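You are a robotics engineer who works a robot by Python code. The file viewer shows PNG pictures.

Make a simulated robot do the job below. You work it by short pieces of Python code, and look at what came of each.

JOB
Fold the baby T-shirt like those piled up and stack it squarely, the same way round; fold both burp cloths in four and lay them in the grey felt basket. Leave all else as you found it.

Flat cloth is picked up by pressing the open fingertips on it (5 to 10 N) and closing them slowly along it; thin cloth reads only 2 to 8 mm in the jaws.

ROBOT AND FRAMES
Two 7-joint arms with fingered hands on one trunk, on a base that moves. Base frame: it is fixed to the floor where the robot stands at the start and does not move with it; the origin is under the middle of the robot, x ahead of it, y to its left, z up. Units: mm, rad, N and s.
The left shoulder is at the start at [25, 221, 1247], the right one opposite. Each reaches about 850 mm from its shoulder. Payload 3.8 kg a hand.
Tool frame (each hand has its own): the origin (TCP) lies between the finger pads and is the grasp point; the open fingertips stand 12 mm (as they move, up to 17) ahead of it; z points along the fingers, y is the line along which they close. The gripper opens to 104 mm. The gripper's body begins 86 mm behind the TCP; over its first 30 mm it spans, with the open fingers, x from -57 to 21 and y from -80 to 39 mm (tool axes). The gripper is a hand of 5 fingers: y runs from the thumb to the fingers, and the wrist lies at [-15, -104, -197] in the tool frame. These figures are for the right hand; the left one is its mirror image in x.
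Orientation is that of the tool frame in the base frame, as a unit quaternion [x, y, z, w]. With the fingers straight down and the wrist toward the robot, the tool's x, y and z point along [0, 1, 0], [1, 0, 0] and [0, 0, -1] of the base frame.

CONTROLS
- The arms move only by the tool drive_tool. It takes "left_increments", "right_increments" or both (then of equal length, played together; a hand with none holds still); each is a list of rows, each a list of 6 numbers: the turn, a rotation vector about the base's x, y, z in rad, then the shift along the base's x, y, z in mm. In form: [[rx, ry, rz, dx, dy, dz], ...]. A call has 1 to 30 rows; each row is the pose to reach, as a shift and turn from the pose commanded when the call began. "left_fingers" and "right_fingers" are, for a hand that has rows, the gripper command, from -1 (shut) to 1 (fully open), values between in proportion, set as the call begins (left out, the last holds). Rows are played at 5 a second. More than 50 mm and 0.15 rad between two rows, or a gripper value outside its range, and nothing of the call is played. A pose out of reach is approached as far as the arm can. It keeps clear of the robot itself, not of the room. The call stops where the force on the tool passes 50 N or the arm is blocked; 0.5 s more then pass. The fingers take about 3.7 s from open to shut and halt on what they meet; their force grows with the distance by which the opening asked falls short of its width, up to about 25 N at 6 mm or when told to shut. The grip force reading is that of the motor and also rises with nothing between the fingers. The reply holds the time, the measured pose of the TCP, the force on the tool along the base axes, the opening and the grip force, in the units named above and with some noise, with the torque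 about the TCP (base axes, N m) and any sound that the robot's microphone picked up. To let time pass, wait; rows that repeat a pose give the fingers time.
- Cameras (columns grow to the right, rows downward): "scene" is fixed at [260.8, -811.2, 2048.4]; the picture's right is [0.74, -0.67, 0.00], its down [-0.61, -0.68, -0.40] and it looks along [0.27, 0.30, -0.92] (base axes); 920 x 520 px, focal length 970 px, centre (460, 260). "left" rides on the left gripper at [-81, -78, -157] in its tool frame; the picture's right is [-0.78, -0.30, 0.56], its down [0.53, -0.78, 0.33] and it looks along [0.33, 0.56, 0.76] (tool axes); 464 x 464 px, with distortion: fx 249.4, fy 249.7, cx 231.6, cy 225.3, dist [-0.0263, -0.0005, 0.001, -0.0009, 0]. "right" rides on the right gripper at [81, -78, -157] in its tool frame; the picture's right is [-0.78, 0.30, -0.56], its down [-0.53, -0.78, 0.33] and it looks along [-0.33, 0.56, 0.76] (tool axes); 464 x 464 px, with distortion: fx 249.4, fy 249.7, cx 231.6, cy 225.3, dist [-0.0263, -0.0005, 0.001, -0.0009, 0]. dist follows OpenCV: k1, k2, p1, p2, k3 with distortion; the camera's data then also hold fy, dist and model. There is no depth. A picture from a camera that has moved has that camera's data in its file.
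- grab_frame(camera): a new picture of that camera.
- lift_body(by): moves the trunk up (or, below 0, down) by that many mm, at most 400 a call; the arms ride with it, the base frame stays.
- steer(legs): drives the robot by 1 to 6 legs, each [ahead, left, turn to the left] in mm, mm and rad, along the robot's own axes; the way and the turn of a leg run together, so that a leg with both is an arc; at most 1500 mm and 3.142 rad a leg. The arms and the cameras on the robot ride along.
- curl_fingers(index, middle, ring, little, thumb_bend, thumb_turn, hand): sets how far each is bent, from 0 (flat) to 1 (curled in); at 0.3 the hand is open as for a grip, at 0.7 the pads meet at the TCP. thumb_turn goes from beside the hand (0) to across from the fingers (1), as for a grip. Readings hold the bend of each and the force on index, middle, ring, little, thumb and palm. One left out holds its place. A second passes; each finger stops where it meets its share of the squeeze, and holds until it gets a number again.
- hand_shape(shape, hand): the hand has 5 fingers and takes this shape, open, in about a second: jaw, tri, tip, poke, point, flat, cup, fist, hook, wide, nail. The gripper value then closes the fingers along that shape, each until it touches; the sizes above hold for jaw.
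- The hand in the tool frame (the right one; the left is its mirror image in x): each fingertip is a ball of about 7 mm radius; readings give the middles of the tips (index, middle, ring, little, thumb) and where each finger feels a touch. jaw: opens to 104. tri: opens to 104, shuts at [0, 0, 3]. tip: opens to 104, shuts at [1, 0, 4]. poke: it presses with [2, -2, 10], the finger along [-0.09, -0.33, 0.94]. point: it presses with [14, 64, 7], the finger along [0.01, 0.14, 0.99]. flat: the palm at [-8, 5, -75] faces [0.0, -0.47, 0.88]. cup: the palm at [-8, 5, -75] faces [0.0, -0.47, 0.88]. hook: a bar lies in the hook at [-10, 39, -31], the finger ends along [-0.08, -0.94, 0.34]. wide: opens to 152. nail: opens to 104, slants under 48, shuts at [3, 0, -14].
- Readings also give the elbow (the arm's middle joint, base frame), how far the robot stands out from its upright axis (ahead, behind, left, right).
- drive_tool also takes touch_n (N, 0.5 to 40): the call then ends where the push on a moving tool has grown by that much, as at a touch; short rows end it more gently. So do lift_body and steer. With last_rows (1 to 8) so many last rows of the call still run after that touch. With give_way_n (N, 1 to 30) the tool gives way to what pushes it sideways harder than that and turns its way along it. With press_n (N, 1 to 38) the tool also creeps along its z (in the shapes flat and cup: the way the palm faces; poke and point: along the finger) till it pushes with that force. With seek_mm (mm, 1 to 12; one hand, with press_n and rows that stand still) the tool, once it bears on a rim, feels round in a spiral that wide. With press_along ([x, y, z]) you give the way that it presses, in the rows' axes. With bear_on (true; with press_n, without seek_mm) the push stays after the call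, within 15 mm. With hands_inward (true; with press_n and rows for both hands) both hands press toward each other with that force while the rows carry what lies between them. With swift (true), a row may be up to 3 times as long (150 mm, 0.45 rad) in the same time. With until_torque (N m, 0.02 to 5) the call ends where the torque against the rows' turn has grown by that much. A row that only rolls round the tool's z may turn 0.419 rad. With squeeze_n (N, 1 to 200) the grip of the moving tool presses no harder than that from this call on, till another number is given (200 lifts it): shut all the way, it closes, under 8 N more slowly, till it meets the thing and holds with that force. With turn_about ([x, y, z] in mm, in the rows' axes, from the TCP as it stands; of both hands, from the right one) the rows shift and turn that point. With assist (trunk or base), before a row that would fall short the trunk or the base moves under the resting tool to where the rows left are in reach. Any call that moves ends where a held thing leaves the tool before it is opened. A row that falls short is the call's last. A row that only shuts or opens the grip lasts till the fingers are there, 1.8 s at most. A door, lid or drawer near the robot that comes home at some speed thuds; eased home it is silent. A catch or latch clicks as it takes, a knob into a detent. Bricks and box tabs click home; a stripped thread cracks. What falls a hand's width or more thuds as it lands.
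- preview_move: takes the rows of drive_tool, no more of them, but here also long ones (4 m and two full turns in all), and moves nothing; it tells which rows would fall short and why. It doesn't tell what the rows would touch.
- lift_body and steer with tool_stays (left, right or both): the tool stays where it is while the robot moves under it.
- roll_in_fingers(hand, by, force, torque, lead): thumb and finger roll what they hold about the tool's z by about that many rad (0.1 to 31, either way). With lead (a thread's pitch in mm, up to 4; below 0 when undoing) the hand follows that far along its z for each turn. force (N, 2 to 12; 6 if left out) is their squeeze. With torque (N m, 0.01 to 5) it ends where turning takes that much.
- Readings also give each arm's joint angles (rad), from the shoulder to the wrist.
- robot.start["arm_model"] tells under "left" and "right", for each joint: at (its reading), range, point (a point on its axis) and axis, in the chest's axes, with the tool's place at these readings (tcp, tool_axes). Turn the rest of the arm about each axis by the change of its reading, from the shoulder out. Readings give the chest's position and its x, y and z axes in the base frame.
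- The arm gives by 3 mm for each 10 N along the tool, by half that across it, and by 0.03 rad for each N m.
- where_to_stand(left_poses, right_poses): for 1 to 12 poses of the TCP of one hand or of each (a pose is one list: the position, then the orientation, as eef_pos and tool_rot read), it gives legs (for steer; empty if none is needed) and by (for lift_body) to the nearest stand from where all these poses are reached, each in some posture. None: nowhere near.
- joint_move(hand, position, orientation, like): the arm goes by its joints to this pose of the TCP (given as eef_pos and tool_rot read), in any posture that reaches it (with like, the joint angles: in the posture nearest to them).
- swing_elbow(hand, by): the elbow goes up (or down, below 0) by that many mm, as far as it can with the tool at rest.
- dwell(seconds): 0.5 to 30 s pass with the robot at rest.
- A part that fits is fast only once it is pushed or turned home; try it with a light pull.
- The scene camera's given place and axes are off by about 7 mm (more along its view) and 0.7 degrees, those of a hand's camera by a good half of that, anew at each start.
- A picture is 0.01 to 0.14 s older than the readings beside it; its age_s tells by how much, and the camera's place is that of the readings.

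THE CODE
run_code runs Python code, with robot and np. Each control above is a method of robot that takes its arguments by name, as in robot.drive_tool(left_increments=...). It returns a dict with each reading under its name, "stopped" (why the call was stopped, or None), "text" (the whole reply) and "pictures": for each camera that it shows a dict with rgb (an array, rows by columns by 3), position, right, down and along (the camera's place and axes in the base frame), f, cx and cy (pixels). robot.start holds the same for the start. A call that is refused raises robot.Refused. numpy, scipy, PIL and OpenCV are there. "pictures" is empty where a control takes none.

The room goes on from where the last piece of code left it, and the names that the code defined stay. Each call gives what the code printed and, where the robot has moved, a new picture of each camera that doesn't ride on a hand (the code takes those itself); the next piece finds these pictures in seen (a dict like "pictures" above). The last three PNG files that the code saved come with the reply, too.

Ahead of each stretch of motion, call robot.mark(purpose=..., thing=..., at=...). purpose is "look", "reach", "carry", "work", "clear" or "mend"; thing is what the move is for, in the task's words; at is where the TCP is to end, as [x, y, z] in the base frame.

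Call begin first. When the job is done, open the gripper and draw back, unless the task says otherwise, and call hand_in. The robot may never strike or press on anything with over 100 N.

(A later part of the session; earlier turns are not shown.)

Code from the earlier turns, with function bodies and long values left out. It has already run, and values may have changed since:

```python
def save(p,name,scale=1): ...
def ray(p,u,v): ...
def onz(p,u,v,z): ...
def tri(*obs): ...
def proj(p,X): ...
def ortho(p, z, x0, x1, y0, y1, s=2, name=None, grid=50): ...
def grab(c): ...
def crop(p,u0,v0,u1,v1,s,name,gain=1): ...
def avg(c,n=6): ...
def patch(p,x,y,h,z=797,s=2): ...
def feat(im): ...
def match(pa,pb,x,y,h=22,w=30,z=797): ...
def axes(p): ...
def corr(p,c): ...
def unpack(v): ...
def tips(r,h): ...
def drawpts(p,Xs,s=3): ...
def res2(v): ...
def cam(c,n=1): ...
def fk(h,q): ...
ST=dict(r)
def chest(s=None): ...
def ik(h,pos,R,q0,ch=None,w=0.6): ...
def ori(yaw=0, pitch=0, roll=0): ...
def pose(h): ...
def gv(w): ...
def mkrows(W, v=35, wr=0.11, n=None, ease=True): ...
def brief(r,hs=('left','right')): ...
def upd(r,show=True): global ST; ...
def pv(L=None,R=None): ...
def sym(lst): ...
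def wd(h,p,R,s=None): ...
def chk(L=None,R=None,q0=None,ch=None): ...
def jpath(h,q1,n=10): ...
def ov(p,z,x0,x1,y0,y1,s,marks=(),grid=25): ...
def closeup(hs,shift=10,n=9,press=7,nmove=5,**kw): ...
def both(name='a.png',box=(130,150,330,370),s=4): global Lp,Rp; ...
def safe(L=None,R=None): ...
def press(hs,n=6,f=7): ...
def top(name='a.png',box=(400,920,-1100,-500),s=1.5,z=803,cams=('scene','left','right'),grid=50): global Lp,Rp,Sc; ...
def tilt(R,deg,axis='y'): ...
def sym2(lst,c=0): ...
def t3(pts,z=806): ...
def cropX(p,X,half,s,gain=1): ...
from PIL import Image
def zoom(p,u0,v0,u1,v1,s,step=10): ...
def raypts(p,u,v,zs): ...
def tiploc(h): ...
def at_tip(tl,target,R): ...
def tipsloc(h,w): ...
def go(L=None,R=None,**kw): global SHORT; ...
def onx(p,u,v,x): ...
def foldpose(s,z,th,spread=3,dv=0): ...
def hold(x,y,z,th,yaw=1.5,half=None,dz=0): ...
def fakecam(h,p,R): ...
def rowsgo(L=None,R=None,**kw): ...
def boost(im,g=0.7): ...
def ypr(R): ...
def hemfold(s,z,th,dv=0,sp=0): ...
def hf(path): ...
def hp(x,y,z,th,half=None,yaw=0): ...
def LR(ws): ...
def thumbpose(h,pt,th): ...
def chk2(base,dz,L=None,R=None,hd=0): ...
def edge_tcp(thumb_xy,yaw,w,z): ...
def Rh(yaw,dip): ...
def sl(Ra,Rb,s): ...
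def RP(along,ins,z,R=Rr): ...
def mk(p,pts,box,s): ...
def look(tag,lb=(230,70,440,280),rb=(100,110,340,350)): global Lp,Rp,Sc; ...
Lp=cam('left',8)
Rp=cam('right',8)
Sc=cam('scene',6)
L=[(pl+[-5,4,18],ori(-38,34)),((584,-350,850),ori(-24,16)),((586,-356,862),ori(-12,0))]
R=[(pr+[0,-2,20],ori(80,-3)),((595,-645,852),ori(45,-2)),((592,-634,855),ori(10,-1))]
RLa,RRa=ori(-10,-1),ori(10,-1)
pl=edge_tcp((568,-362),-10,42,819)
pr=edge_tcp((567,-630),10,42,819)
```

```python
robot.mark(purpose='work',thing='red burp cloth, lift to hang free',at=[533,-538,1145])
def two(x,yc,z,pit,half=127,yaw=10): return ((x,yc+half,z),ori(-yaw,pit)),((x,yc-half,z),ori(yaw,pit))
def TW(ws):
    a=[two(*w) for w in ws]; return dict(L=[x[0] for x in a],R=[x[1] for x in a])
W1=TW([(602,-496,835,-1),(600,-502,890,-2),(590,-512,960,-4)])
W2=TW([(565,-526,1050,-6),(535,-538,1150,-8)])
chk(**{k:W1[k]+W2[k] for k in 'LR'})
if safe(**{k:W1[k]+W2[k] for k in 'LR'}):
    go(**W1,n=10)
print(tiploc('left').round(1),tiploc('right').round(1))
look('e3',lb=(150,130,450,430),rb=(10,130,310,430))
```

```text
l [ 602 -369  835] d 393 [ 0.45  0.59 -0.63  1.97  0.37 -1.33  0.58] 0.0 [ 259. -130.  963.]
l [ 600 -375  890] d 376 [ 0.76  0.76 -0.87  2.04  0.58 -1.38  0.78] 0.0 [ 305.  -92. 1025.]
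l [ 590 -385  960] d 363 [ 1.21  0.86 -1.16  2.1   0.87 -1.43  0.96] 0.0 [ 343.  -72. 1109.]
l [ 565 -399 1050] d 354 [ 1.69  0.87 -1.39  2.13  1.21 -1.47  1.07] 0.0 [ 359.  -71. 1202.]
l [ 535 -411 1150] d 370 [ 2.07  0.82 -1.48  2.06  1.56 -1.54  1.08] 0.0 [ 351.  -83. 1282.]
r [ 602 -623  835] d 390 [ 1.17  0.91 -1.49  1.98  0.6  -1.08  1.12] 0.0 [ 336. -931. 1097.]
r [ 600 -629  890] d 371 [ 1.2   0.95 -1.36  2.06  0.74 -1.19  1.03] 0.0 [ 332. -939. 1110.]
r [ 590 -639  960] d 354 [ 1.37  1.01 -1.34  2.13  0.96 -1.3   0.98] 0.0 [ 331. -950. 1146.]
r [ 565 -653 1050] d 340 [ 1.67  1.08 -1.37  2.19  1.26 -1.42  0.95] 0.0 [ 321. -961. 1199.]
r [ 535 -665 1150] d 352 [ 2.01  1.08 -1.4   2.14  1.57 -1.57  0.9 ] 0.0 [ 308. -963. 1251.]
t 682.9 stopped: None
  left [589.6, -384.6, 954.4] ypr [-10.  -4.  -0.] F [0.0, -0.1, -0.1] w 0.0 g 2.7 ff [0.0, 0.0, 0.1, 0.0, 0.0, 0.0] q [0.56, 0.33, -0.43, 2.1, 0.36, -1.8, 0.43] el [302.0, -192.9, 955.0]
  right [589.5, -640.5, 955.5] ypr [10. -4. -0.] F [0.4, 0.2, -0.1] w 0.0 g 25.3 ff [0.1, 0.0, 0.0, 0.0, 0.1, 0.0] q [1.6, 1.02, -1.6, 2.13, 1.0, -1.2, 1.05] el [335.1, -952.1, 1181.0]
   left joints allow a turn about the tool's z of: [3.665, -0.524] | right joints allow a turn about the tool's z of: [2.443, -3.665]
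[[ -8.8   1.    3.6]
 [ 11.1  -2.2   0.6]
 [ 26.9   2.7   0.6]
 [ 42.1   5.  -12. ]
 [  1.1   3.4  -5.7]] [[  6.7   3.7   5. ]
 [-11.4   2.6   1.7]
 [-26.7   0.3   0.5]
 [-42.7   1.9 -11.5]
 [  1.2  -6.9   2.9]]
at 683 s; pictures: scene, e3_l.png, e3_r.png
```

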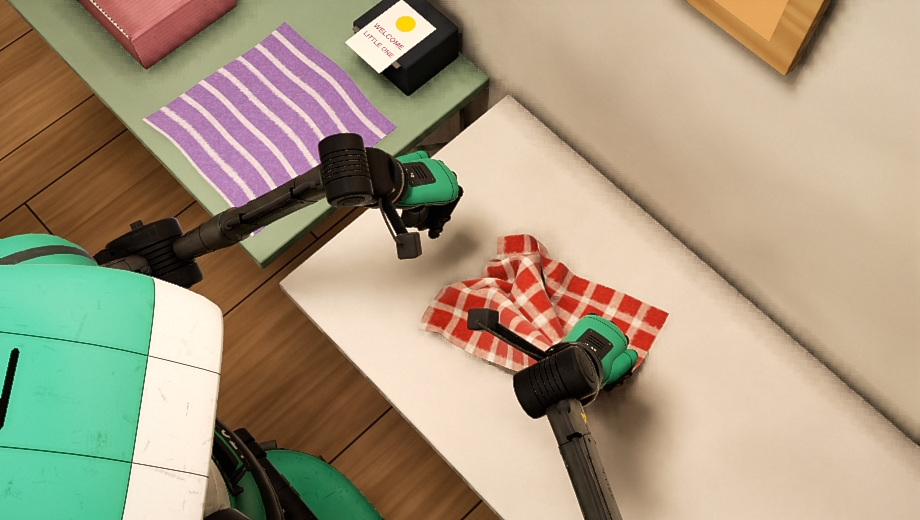

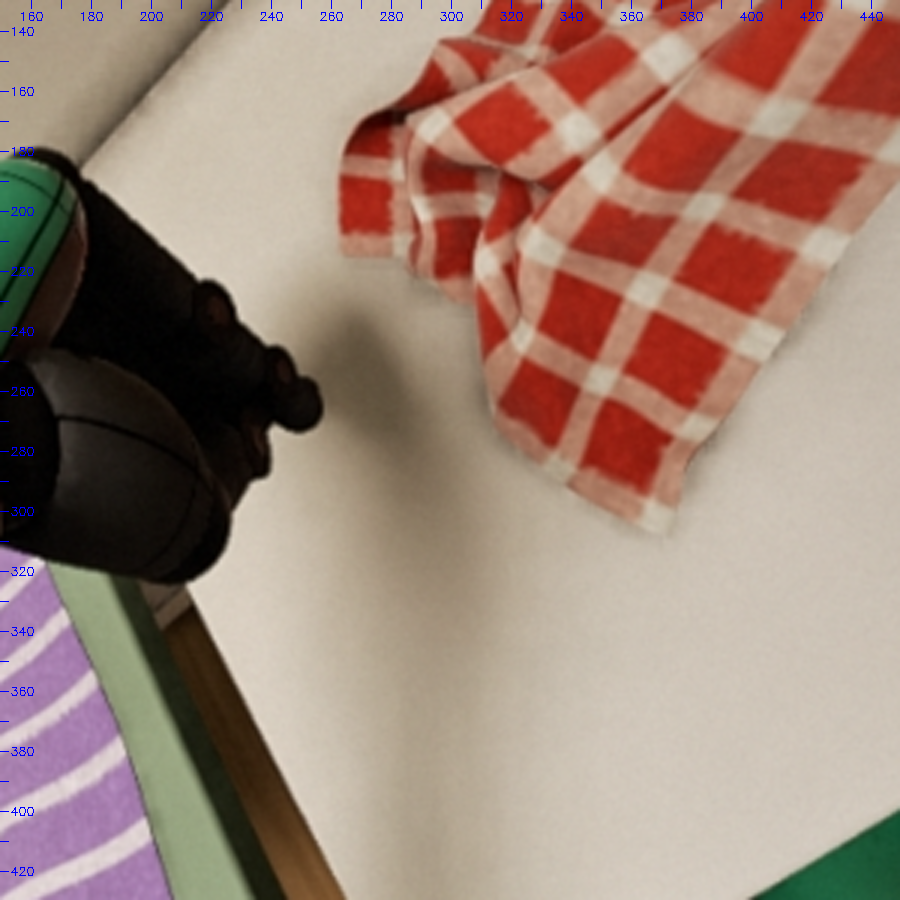

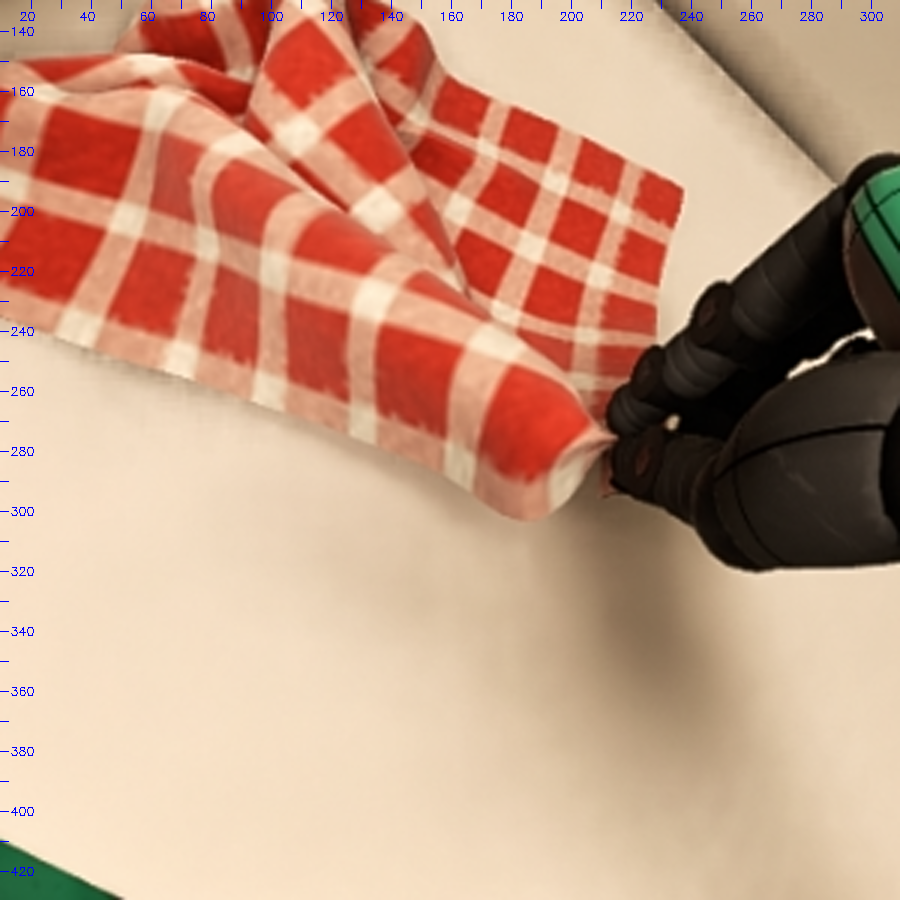

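```python
top('e4_top.png', box=(480,780,-680,-330), s=1.8)
Image.fromarray(zoom(Lp,290,200,450,330,6)).save('e4_l.png')
Image.fromarray(zoom(Sc,405,225,565,375,6)).save('e4_s.png')
for nm,l in [('W',(372,309)),('n1',(379,283)),('n2',(408,249)),('l1',(333,291)),('l2',(314,270))]:
    print(nm,onz(Lp,*l,803).round(1))
```

```text
W [ 522.6 -431.8  803. ]
n1 [ 538.8 -455.5  803. ]
n2 [ 548.6 -501.1  803. ]
l1 [ 560.1 -411.5  803. ]
l2 [ 592.4 -409.6  803. ]
at 683 s; pictures: e4_top.png, e4_l.png, e4_s.png
```

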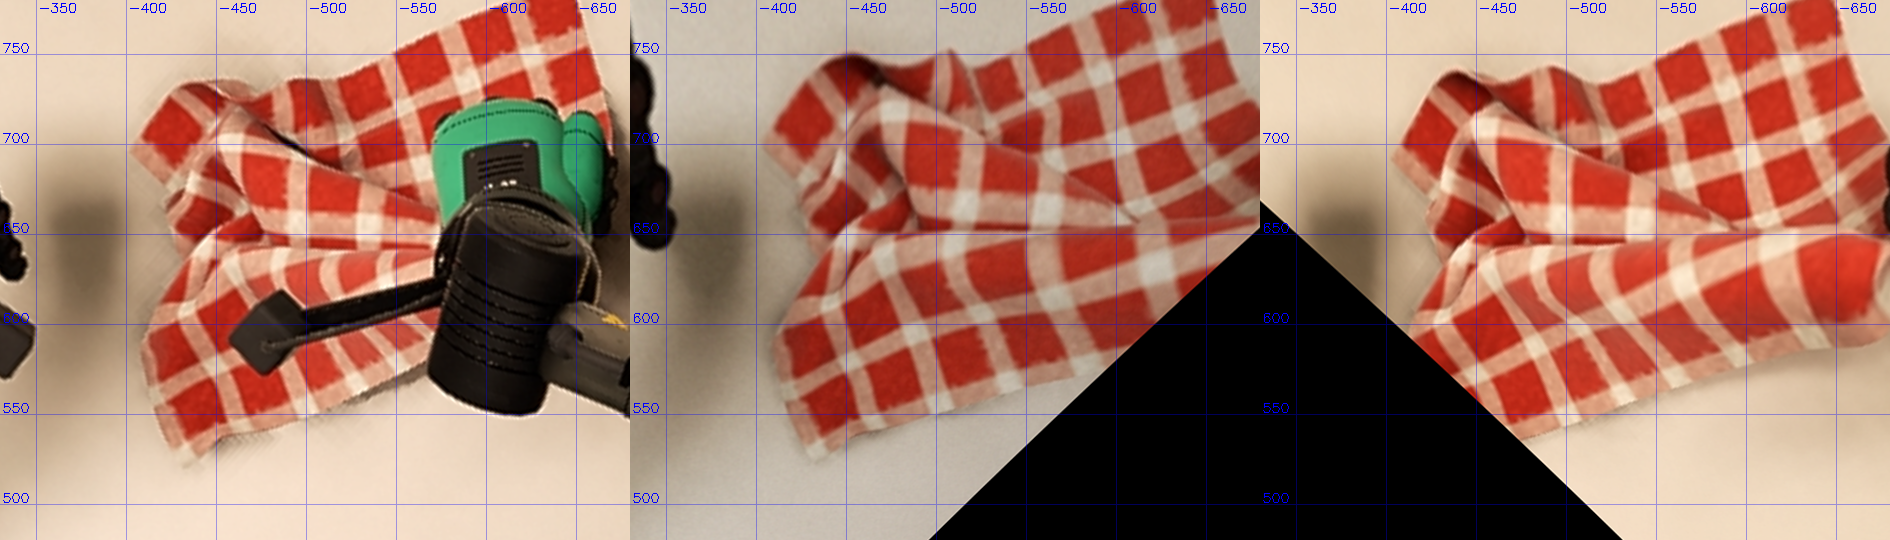

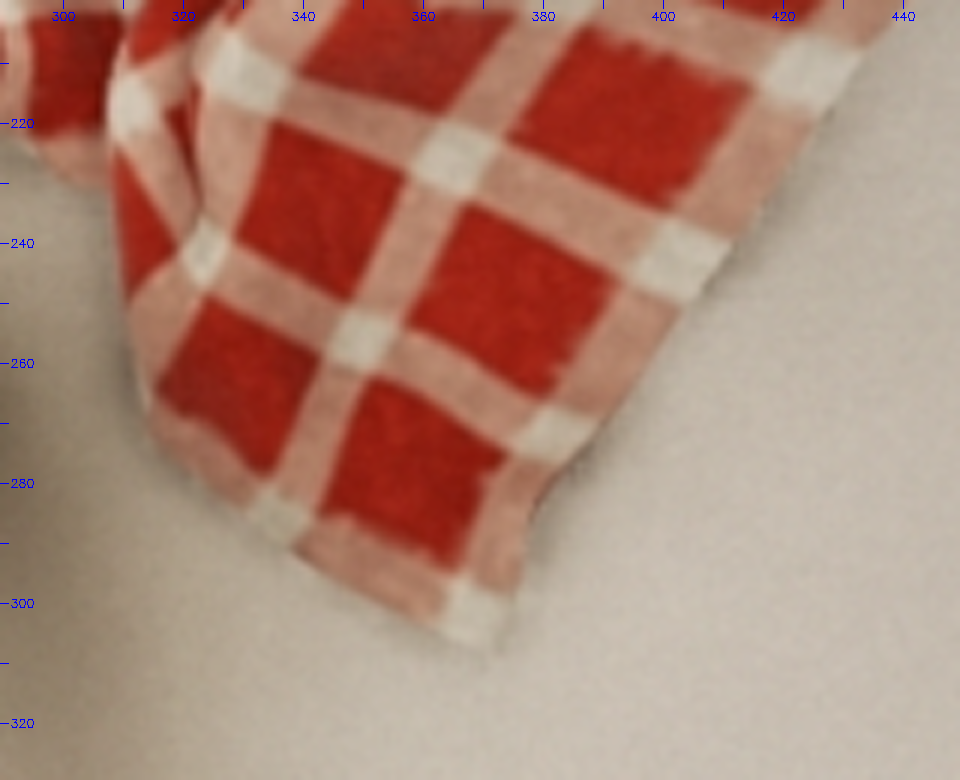

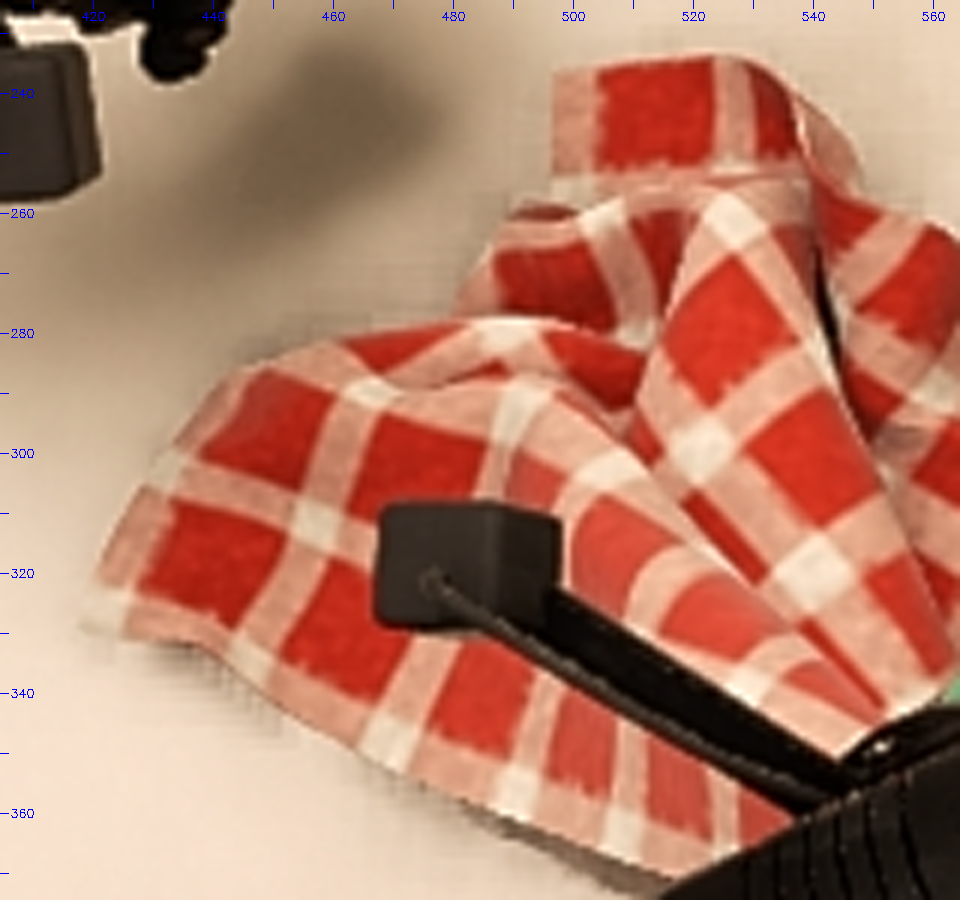

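```python
robot.mark(purpose='mend',thing='red burp cloth, left corner again',at=[566,-443,816])
RLa=ori(6,1)
pl=edge_tcp((536,-448),6,46,819);print(pl)
L=[((578,-415,890),ori(-2,-1)),(pl+[0,2,26],RLa)]
chk(L=L+[(pl,RLa)])
if safe(L=L+[(pl,RLa)]): go(L=L,n=10,lw=46)
T=tips(ST,'left');print(T.round(0))
Lp=cam('left',4)
Image.fromarray(mk(Lp,[*T[[0,1,4]],*[[t[0],t[1],803] for t in T[[0,1,2,4]]]],(170,170,370,370),5)).save('e5_l.png')
```

```text
[ 566.3329 -444.8119  819.    ]
l [ 578 -415  890] d 362 [ 0.61  0.53 -0.78  2.1   0.3  -1.6   0.86] 0.0 [ 297. -146.  974.]
l [ 566. -443.  845.] d 378 [ 0.66  0.52 -1.03  2.03  0.15 -1.59  1.16] 0.0 [ 307. -153.  977.]
l [ 566. -445.  819.] d 390 [ 0.7   0.54 -1.12  1.98  0.15 -1.52  1.24] 0.0 [ 311. -148.  983.]
t 685.5 stopped: None
  left [566.5, -442.6, 845.2] ypr [6. 1. 0.] F [0.2, 0.2, -0.2] w 46.0 g 0.0 ff [0.1, 0.1, 0.0, 0.0, 0.1, 0.0] q [0.34, 0.25, -0.69, 2.03, -0.13, -1.6, 0.79] el [241.9, -223.1, 918.9]
  right [589.3, -640.5, 955.2] ypr [10. -4. -0.] F [0.5, 0.1, 0.0] w 0.0 g 24.5 ff [0.0, 0.0, 0.0, 0.0, 0.1, 0.0] q [1.6, 1.02, -1.6, 2.13, 1.0, -1.2, 1.05] el [335.1, -952.1, 1181.0]
   left joints allow a turn about the tool's z of: [4.189, -0.873]
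[[ 597. -445.  842.]
 [ 596. -428.  842.]
 [ 594. -412.  846.]
 [ 594. -397.  858.]
 [ 536. -446.  841.]]
at 686 s; pictures: scene, e5_l.png
```

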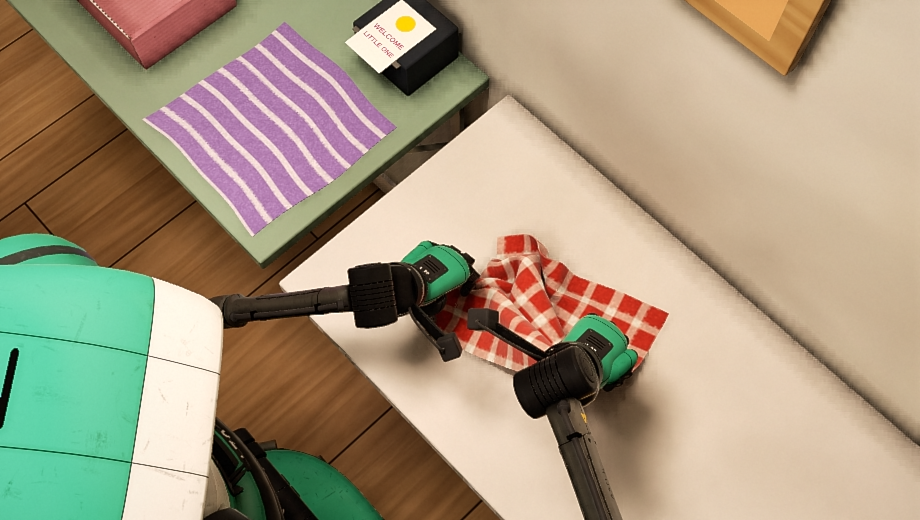

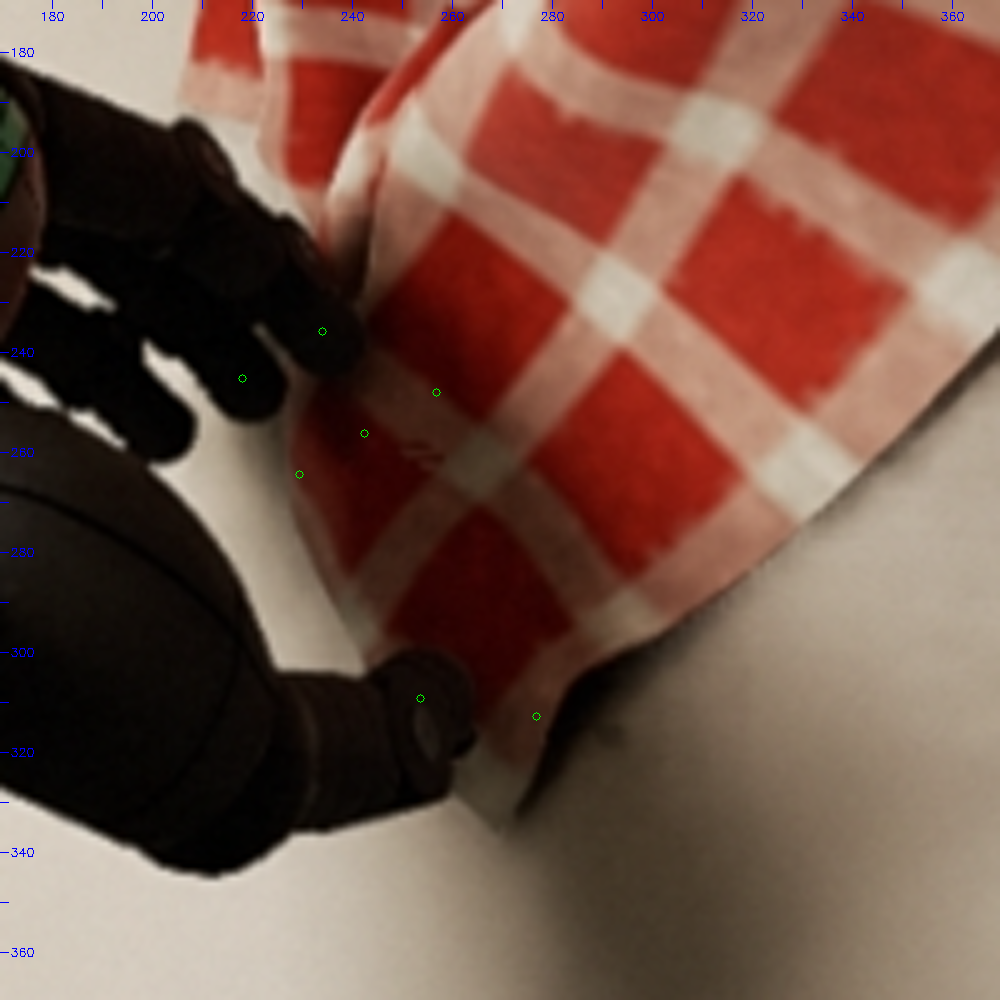

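```python
go(L=[(pl+[-1,0,0],RLa)],n=4)
press(['left'],5,7)
print(tips(ST,'left').round(0))
Lp=cam('left',3);a=zoom(Lp,170,190,350,370,5)
closeup(['left'],shift=0)
print(tiploc('left').round(1))
Lp=cam('left',3);b=zoom(Lp,170,190,350,370,5)
Image.fromarray((255*(np.hstack([a,b])/255.)**0.6).astype(np.uint8)).save('e6_l.png')
```

```text
t 686.7 stopped: None
  left [565.3, -445.0, 819.0] ypr [ 6.  1. -0.] F [0.1, 0.2, -0.1] w 46.0 g 0.0 ff [0.1, 0.0, 0.0, 0.0, 0.1, 0.1] q [0.3, 0.26, -0.7, 1.99, -0.15, -1.52, 0.82] el [230.9, -220.1, 915.9]
  right [589.3, -640.6, 955.2] ypr [10. -4. -0.] F [0.5, 0.1, -0.1] w 0.0 g 25.0 ff [0.0, 0.0, 0.0, 0.1, 0.0, 0.0] q [1.6, 1.02, -1.6, 2.13, 1.0, -1.2, 1.05] el [335.1, -952.1, 1181.0]
   left joints allow a turn about the tool's z of: [4.189, -1.047]
t 688.0 stopped: None
  left [565.6, -445.9, 815.5] ypr [ 6.  1. -0.] F [-0.1, -0.2, 8.0] w 46.3 g 0.0 ff [0.0, 0.0, 0.0, 0.0, 0.0, 0.1] q [0.3, 0.26, -0.7, 1.98, -0.15, -1.5, 0.82] el [231.0, -221.1, 916.1]
  right [588.6, -641.0, 955.1] ypr [10. -4. -0.] F [0.4, 0.1, 0.2] w 0.0 g 25.2 ff [0.1, 0.1, 0.1, 0.0, 0.1, 0.0] q [1.6, 1.02, -1.6, 2.13, 1.0, -1.2, 1.05] el [335.1, -952.1, 1181.0]
   left joints allow a turn about the tool's z of: [4.189, -1.047]
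[[ 596. -449.  812.]
 [ 594. -432.  811.]
 [ 593. -415.  816.]
 [ 593. -400.  828.]
 [ 535. -449.  811.]]
t 692.1 stopped: None
  left [565.4, -446.1, 815.4] ypr [ 6.  1. -0.] F [-1.2, 1.0, 8.0] w 0.0 g 25.1 ff [0.1, 0.1, 0.0, 0.0, 0.1, 0.0] q [0.29, 0.26, -0.7, 1.98, -0.16, -1.5, 0.83] el [230.0, -221.1, 915.9]
  right [588.5, -641.0, 955.5] ypr [10. -4. -0.] F [0.6, 0.2, 0.1] w 0.0 g 25.3 ff [0.1, 0.0, 0.0, 0.0, 0.1, 0.1] q [1.6, 1.02, -1.6, 2.13, 1.0, -1.2, 1.05] el [335.1, -952.1, 1181.0]
   left joints allow a turn about the tool's z of: [4.189, -1.047]
[[ -5.9   0.8   3.4]
 [ 13.5  -0.3   2.8]
 [ 26.6  -1.3  -0.4]
 [ 43.3   0.7 -11.9]
 [  1.4 -12.8   3.4]]
at 693 s; pictures: scene, e6_l.png
```

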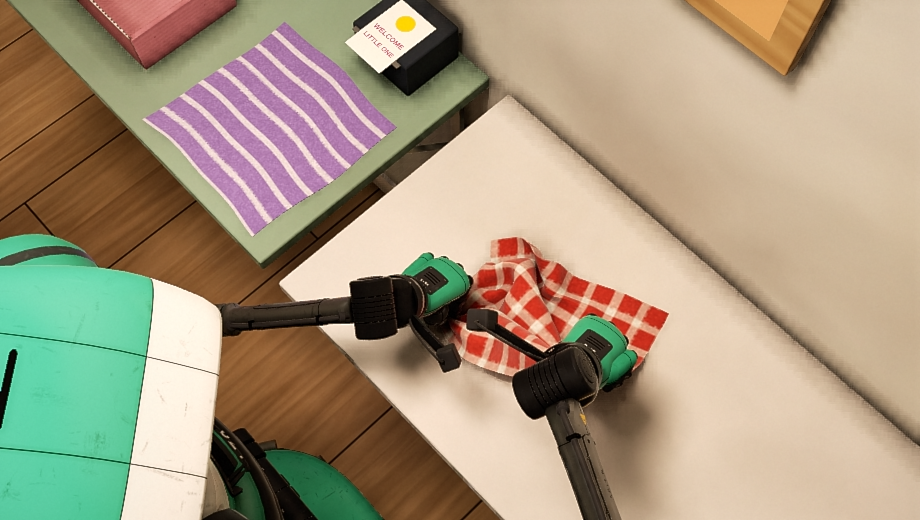

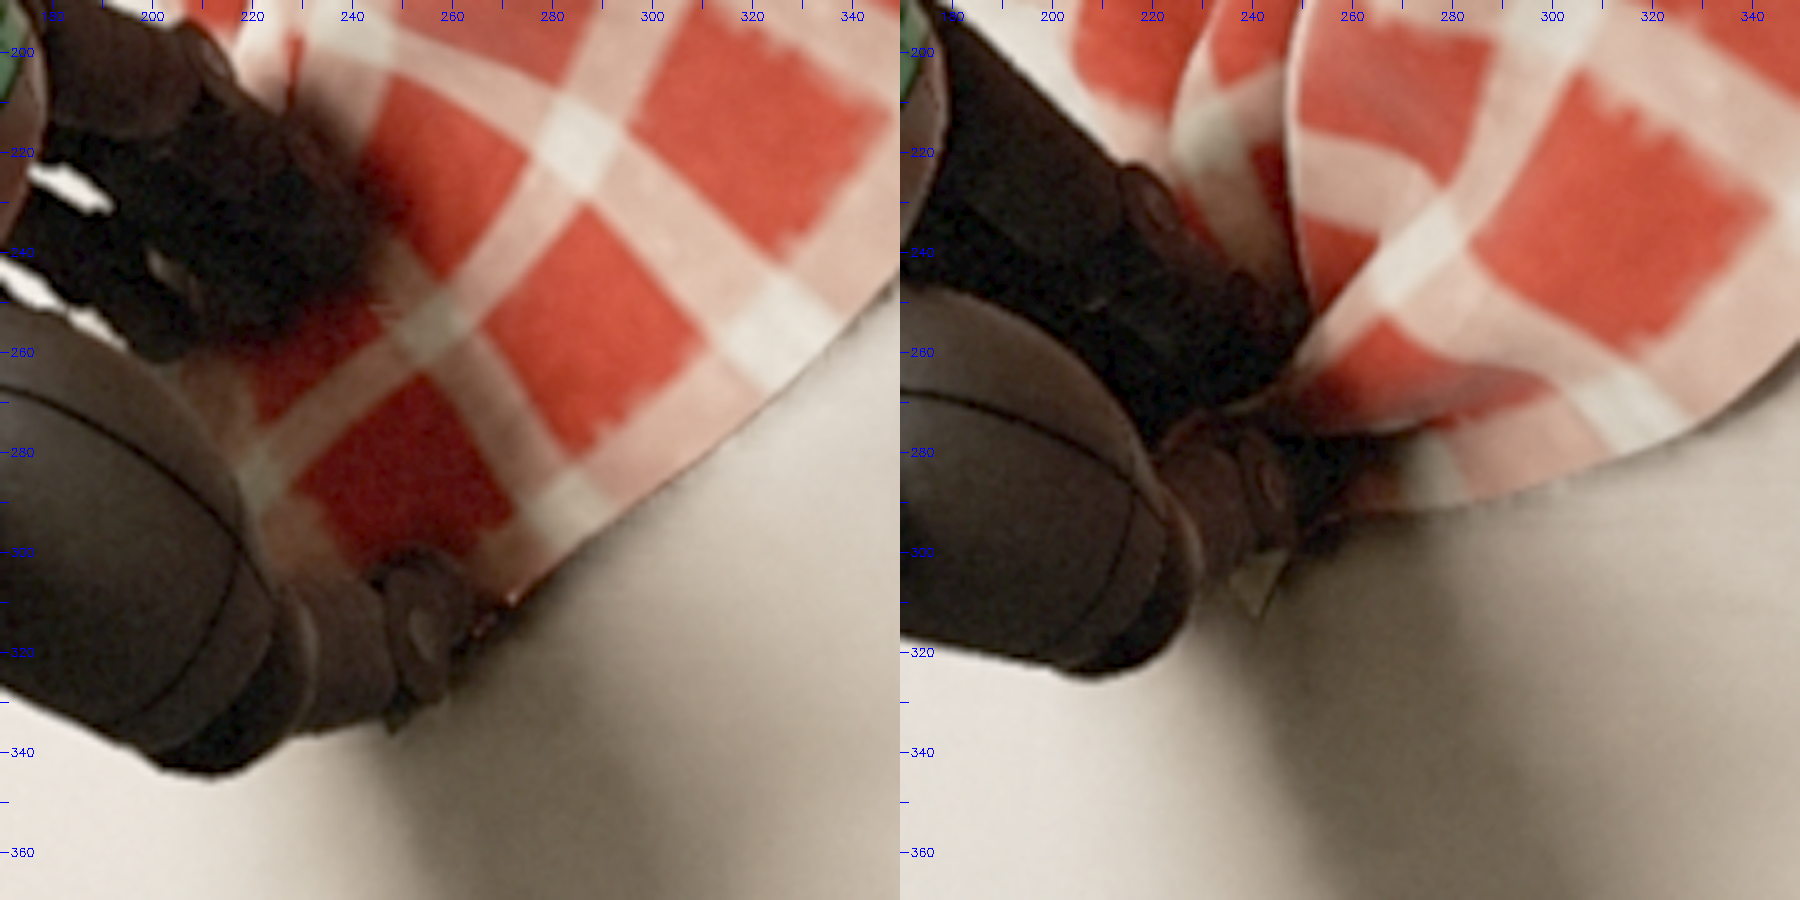

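```python
robot.mark(purpose='work',thing='red burp cloth, lift to hang free',at=[533,-415,1150])
L=[((566,-446,836),ori(5,0)),((570,-434,890),ori(-2,-2)),((578,-404,965),ori(-10,-4))]
R=[((588,-641,955),ori(10,-4)),((586,-643,958),ori(10,-4)),((580,-648,965),ori(10,-4))]
W2=TW([(560,-532,1050,-6,123),(535,-538,1150,-8,124)])
print(safe(L=L+W2['L'],R=R+W2['R']))
if safe(L=L,R=R): go(L=L,R=R,n=10)
print(tiploc('left').round(1),tiploc('right').round(1))
look('e7',lb=(150,130,450,430),rb=(10,130,310,430))
```

```text
True
t 695.7 stopped: None
  left [577.7, -403.0, 961.5] ypr [-10.  -4.   0.] F [0.1, 0.0, -0.4] w 0.0 g 25.1 ff [0.1, 0.0, 0.0, 0.0, 0.1, 0.0] q [0.56, 0.27, -0.46, 2.13, 0.28, -1.86, 0.43] el [302.0, -211.9, 950.0]
  right [580.3, -648.0, 964.6] ypr [10. -4. -0.] F [0.5, 0.5, 0.3] w 0.0 g 24.5 ff [0.0, 0.0, 0.0, 0.0, 0.1, 0.1] q [1.61, 1.06, -1.59, 2.17, 1.03, -1.22, 1.04] el [325.1, -958.8, 1183.8]
   left joints allow a turn about the tool's z of: [3.665, -0.349] | right joints allow a turn about the tool's z of: [2.443, -3.665]
[[ -5.9   2.2   4.3]
 [  9.    0.8   3.5]
 [ 26.6  -1.3  -0.4]
 [ 43.3   0.7 -11.9]
 [ -0.6 -11.1   3. ]] [[  6.7   3.7   5. ]
 [-11.4   2.6   1.7]
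 [-26.7   0.3   0.5]
 [-42.7   1.9 -11.5]
 [  1.2  -6.9   2.9]]
at 696 s; pictures: scene, e7_l.png, e7_r.png
```

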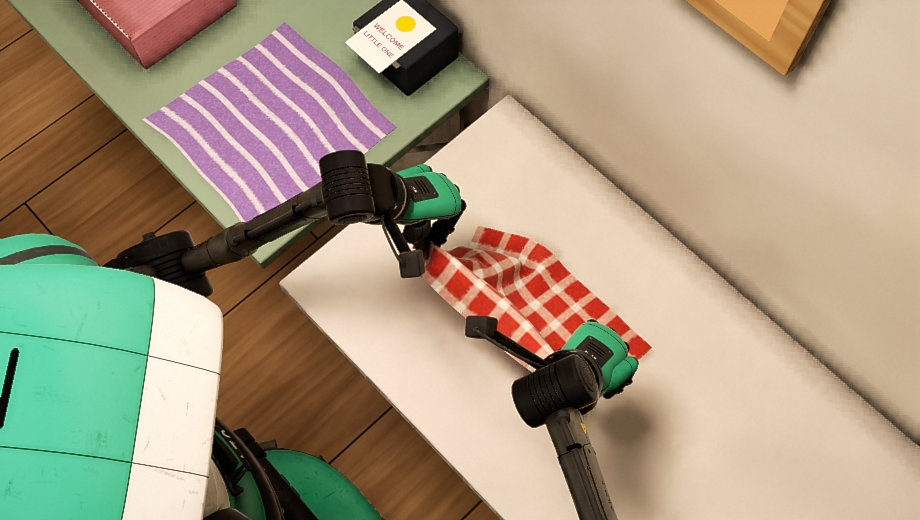

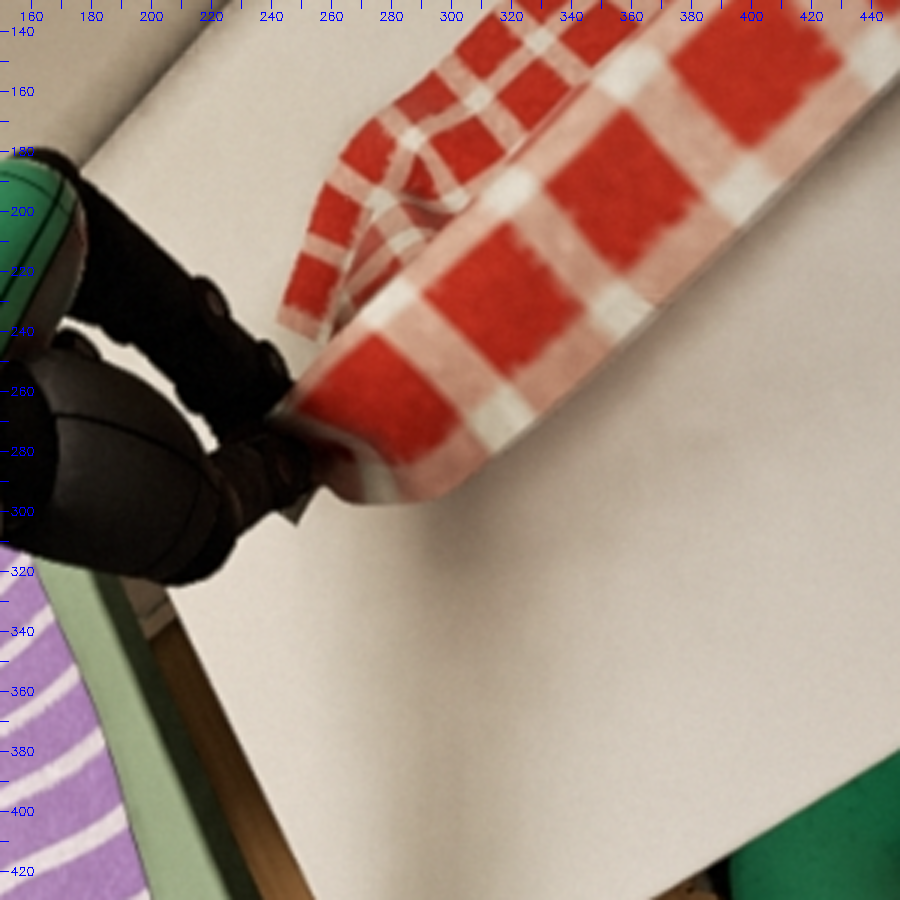

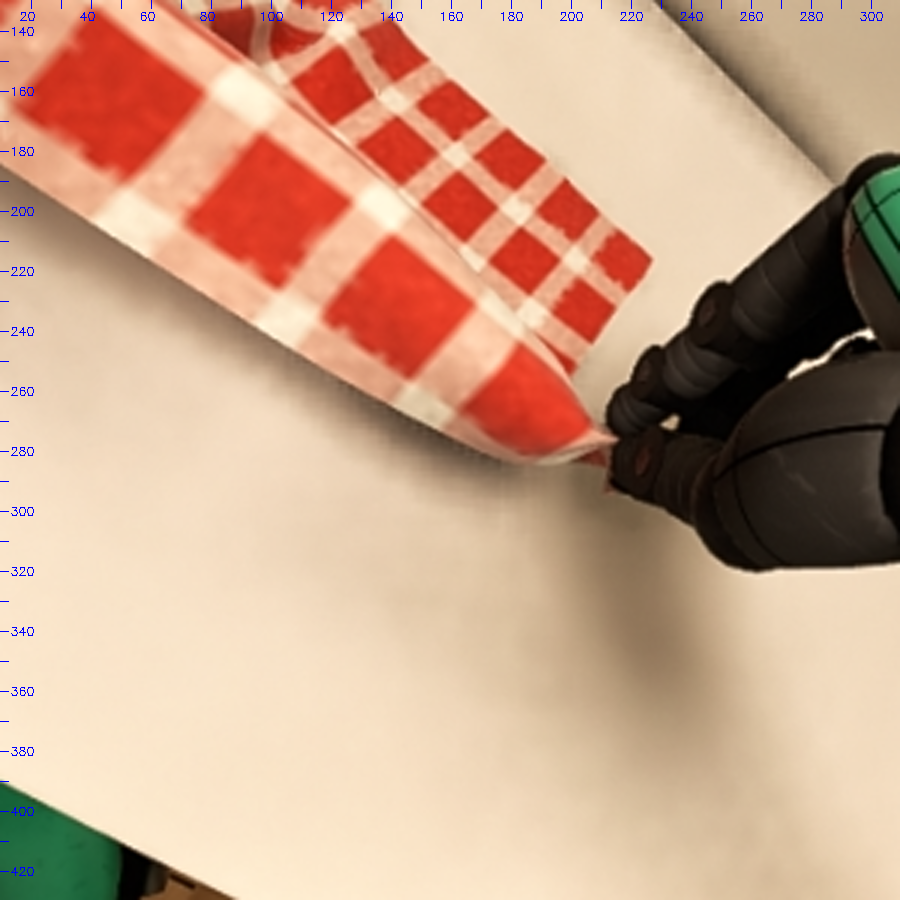

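```python
W2=TW([(562,-532,1050,-6,123),(535,-538,1148,-8,124)])
if safe(**W2): go(**W2,n=12)
print(tiploc('left').round(1)[[0,1,4]],tiploc('right').round(1)[[0,1,4]])
if ST['left_grasp_force']>10 and ST['right_grasp_force']>10 and not SHORT:
    upd(robot.steer(legs=[[-68,0,0]]));print(ST['robot x, y, heading'])
Lp=cam('left',3);Rp=cam('right',3);Sc=cam('scene',2)
Image.fromarray(np.hstack([Lp['rgb'],Rp['rgb']])).resize((1856,928),Image.LANCZOS).save('e8_h.png')
```

```text
t 699.3 stopped: None
  left [534.4, -413.3, 1147.4] ypr [-10.  -8.  -0.] F [-0.3, -0.1, -0.1] w 0.0 g 24.6 ff [0.0, 0.0, 0.1, 0.0, 0.0, 0.0] q [1.43, 0.58, -0.79, 2.07, 1.18, -2.01, 1.0] el [403.9, -133.1, 1152.9]
  right [534.4, -661.7, 1148.8] ypr [10. -8.  0.] F [0.0, 0.4, -0.1] w 0.0 g 25.7 ff [0.0, 0.1, 0.0, 0.0, 0.0, 0.1] q [1.96, 1.08, -1.35, 2.15, 1.55, -1.58, 0.92] el [312.9, -962.1, 1247.0]
   left joints allow a turn about the tool's z of: [2.793, -2.443] | right joints allow a turn about the tool's z of: [2.443, -2.793]
[[ -5.9   2.2   4.3]
 [  9.    0.8   3.5]
 [ -0.6 -11.1   3. ]] [[  8.2   4.1   5.8]
 [-11.4   2.6   1.7]
 [  1.   -3.2   2.6]]
t 701.1 stopped: None
  left [467.4, -413.3, 1146.6] ypr [-10.  -8.  -0.] F [-0.1, -0.1, 0.0] w 0.0 g 25.2 ff [0.0, 0.0, 0.0, 0.0, 0.1, 0.0] q [1.43, 0.58, -0.79, 2.07, 1.18, -2.01, 1.0] el [334.9, -134.3, 1152.1]
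  right [468.1, -661.9, 1147.4] ypr [10. -8. -0.] F [0.0, 0.6, -0.7] w 0.0 g 24.6 ff [0.0, 0.1, 0.0, 0.1, 0.0, 0.0] q [1.96, 1.08, -1.35, 2.15, 1.55, -1.58, 0.92] el [245.0, -962.0, 1246.1]
[46.1, -499.9, 0.01]
at 703 s; pictures: scene, e8_h.png
```

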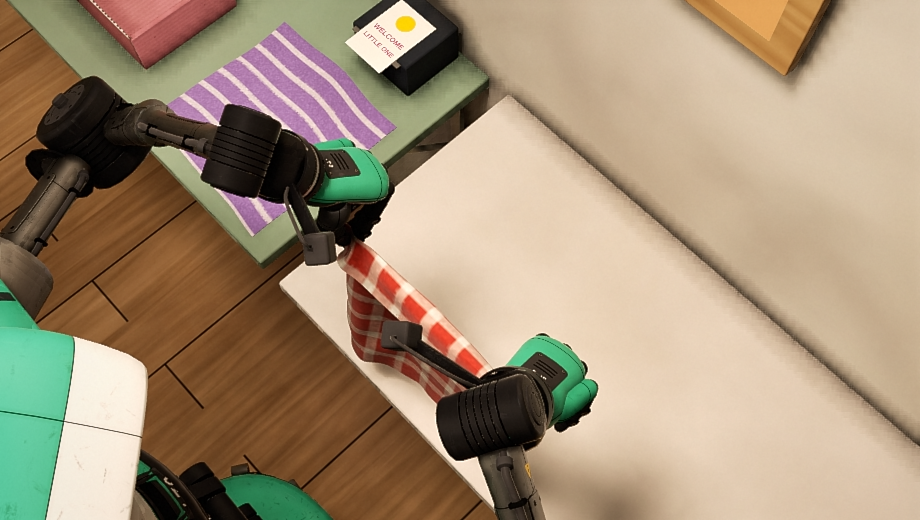

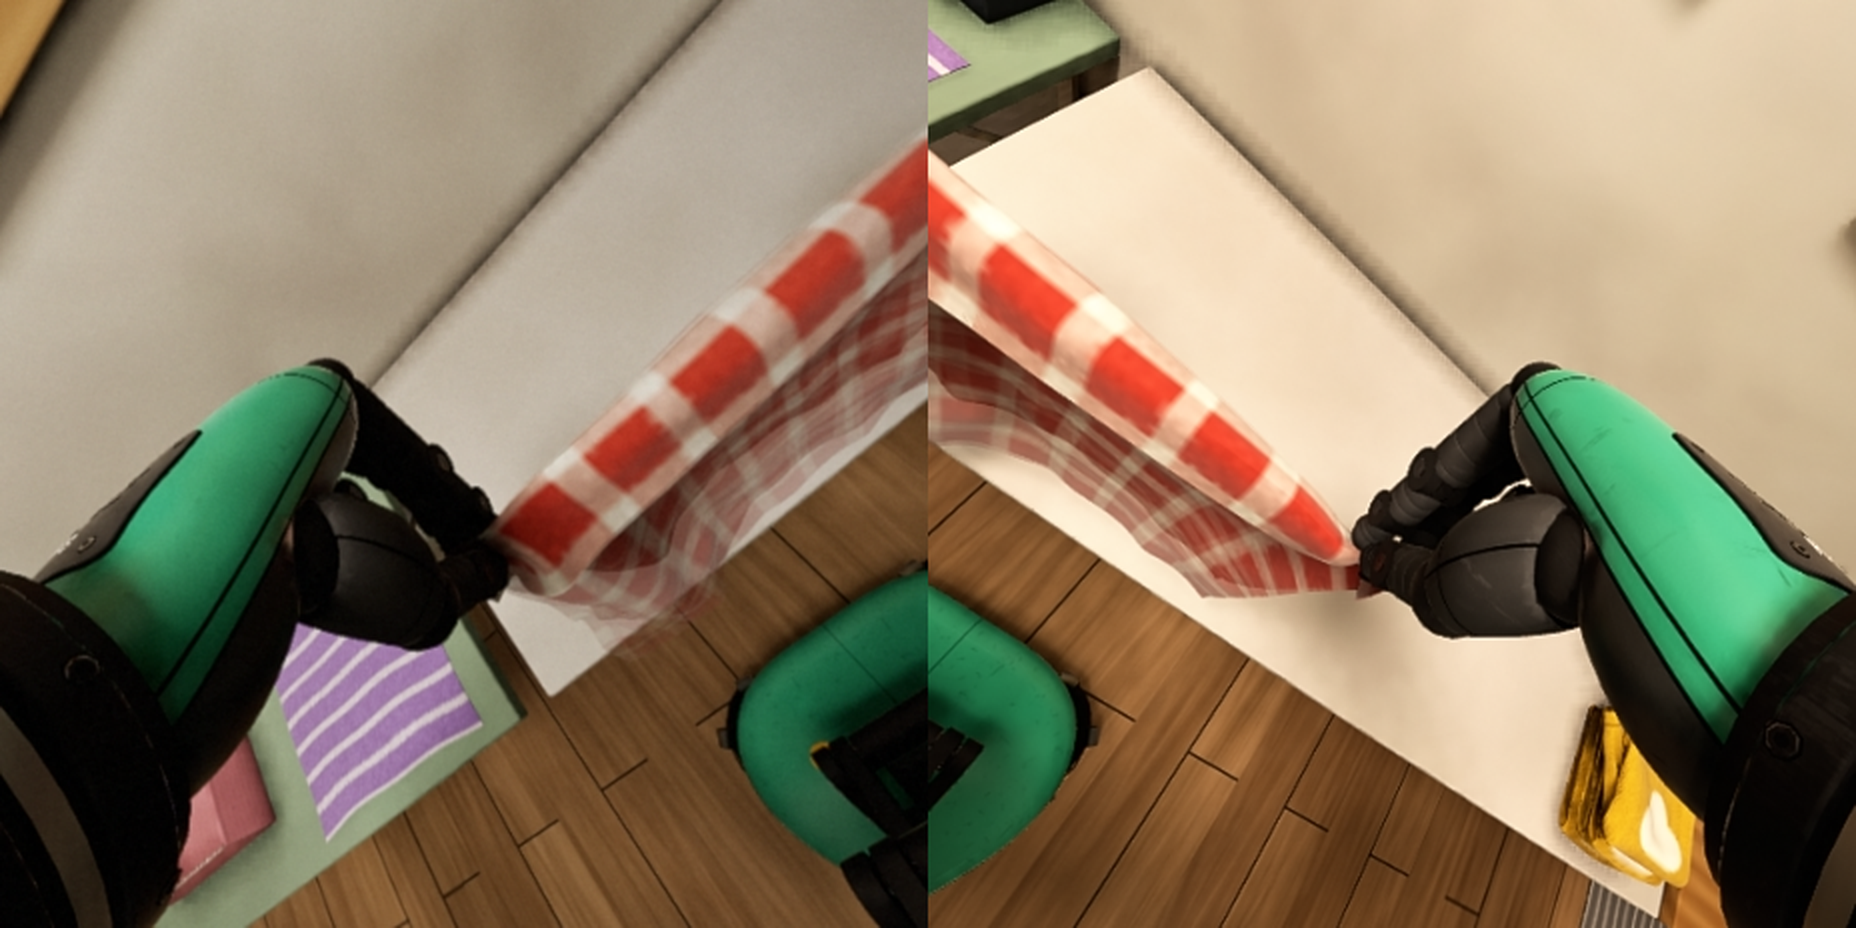

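```python
Lp=cam('left',1);Rp=cam('right',1);Sc=cam('scene',1)
Image.fromarray(zoom(Lp,220,130,464,360,4)).save('e9_l.png')
Image.fromarray(zoom(Rp,0,100,240,330,4)).save('e9_r.png')
Image.fromarray(zoom(Sc,320,220,520,440,4)).save('e9_s.png')
```

```text
at 706 s; pictures: e9_l.png, e9_r.png, e9_s.png
```

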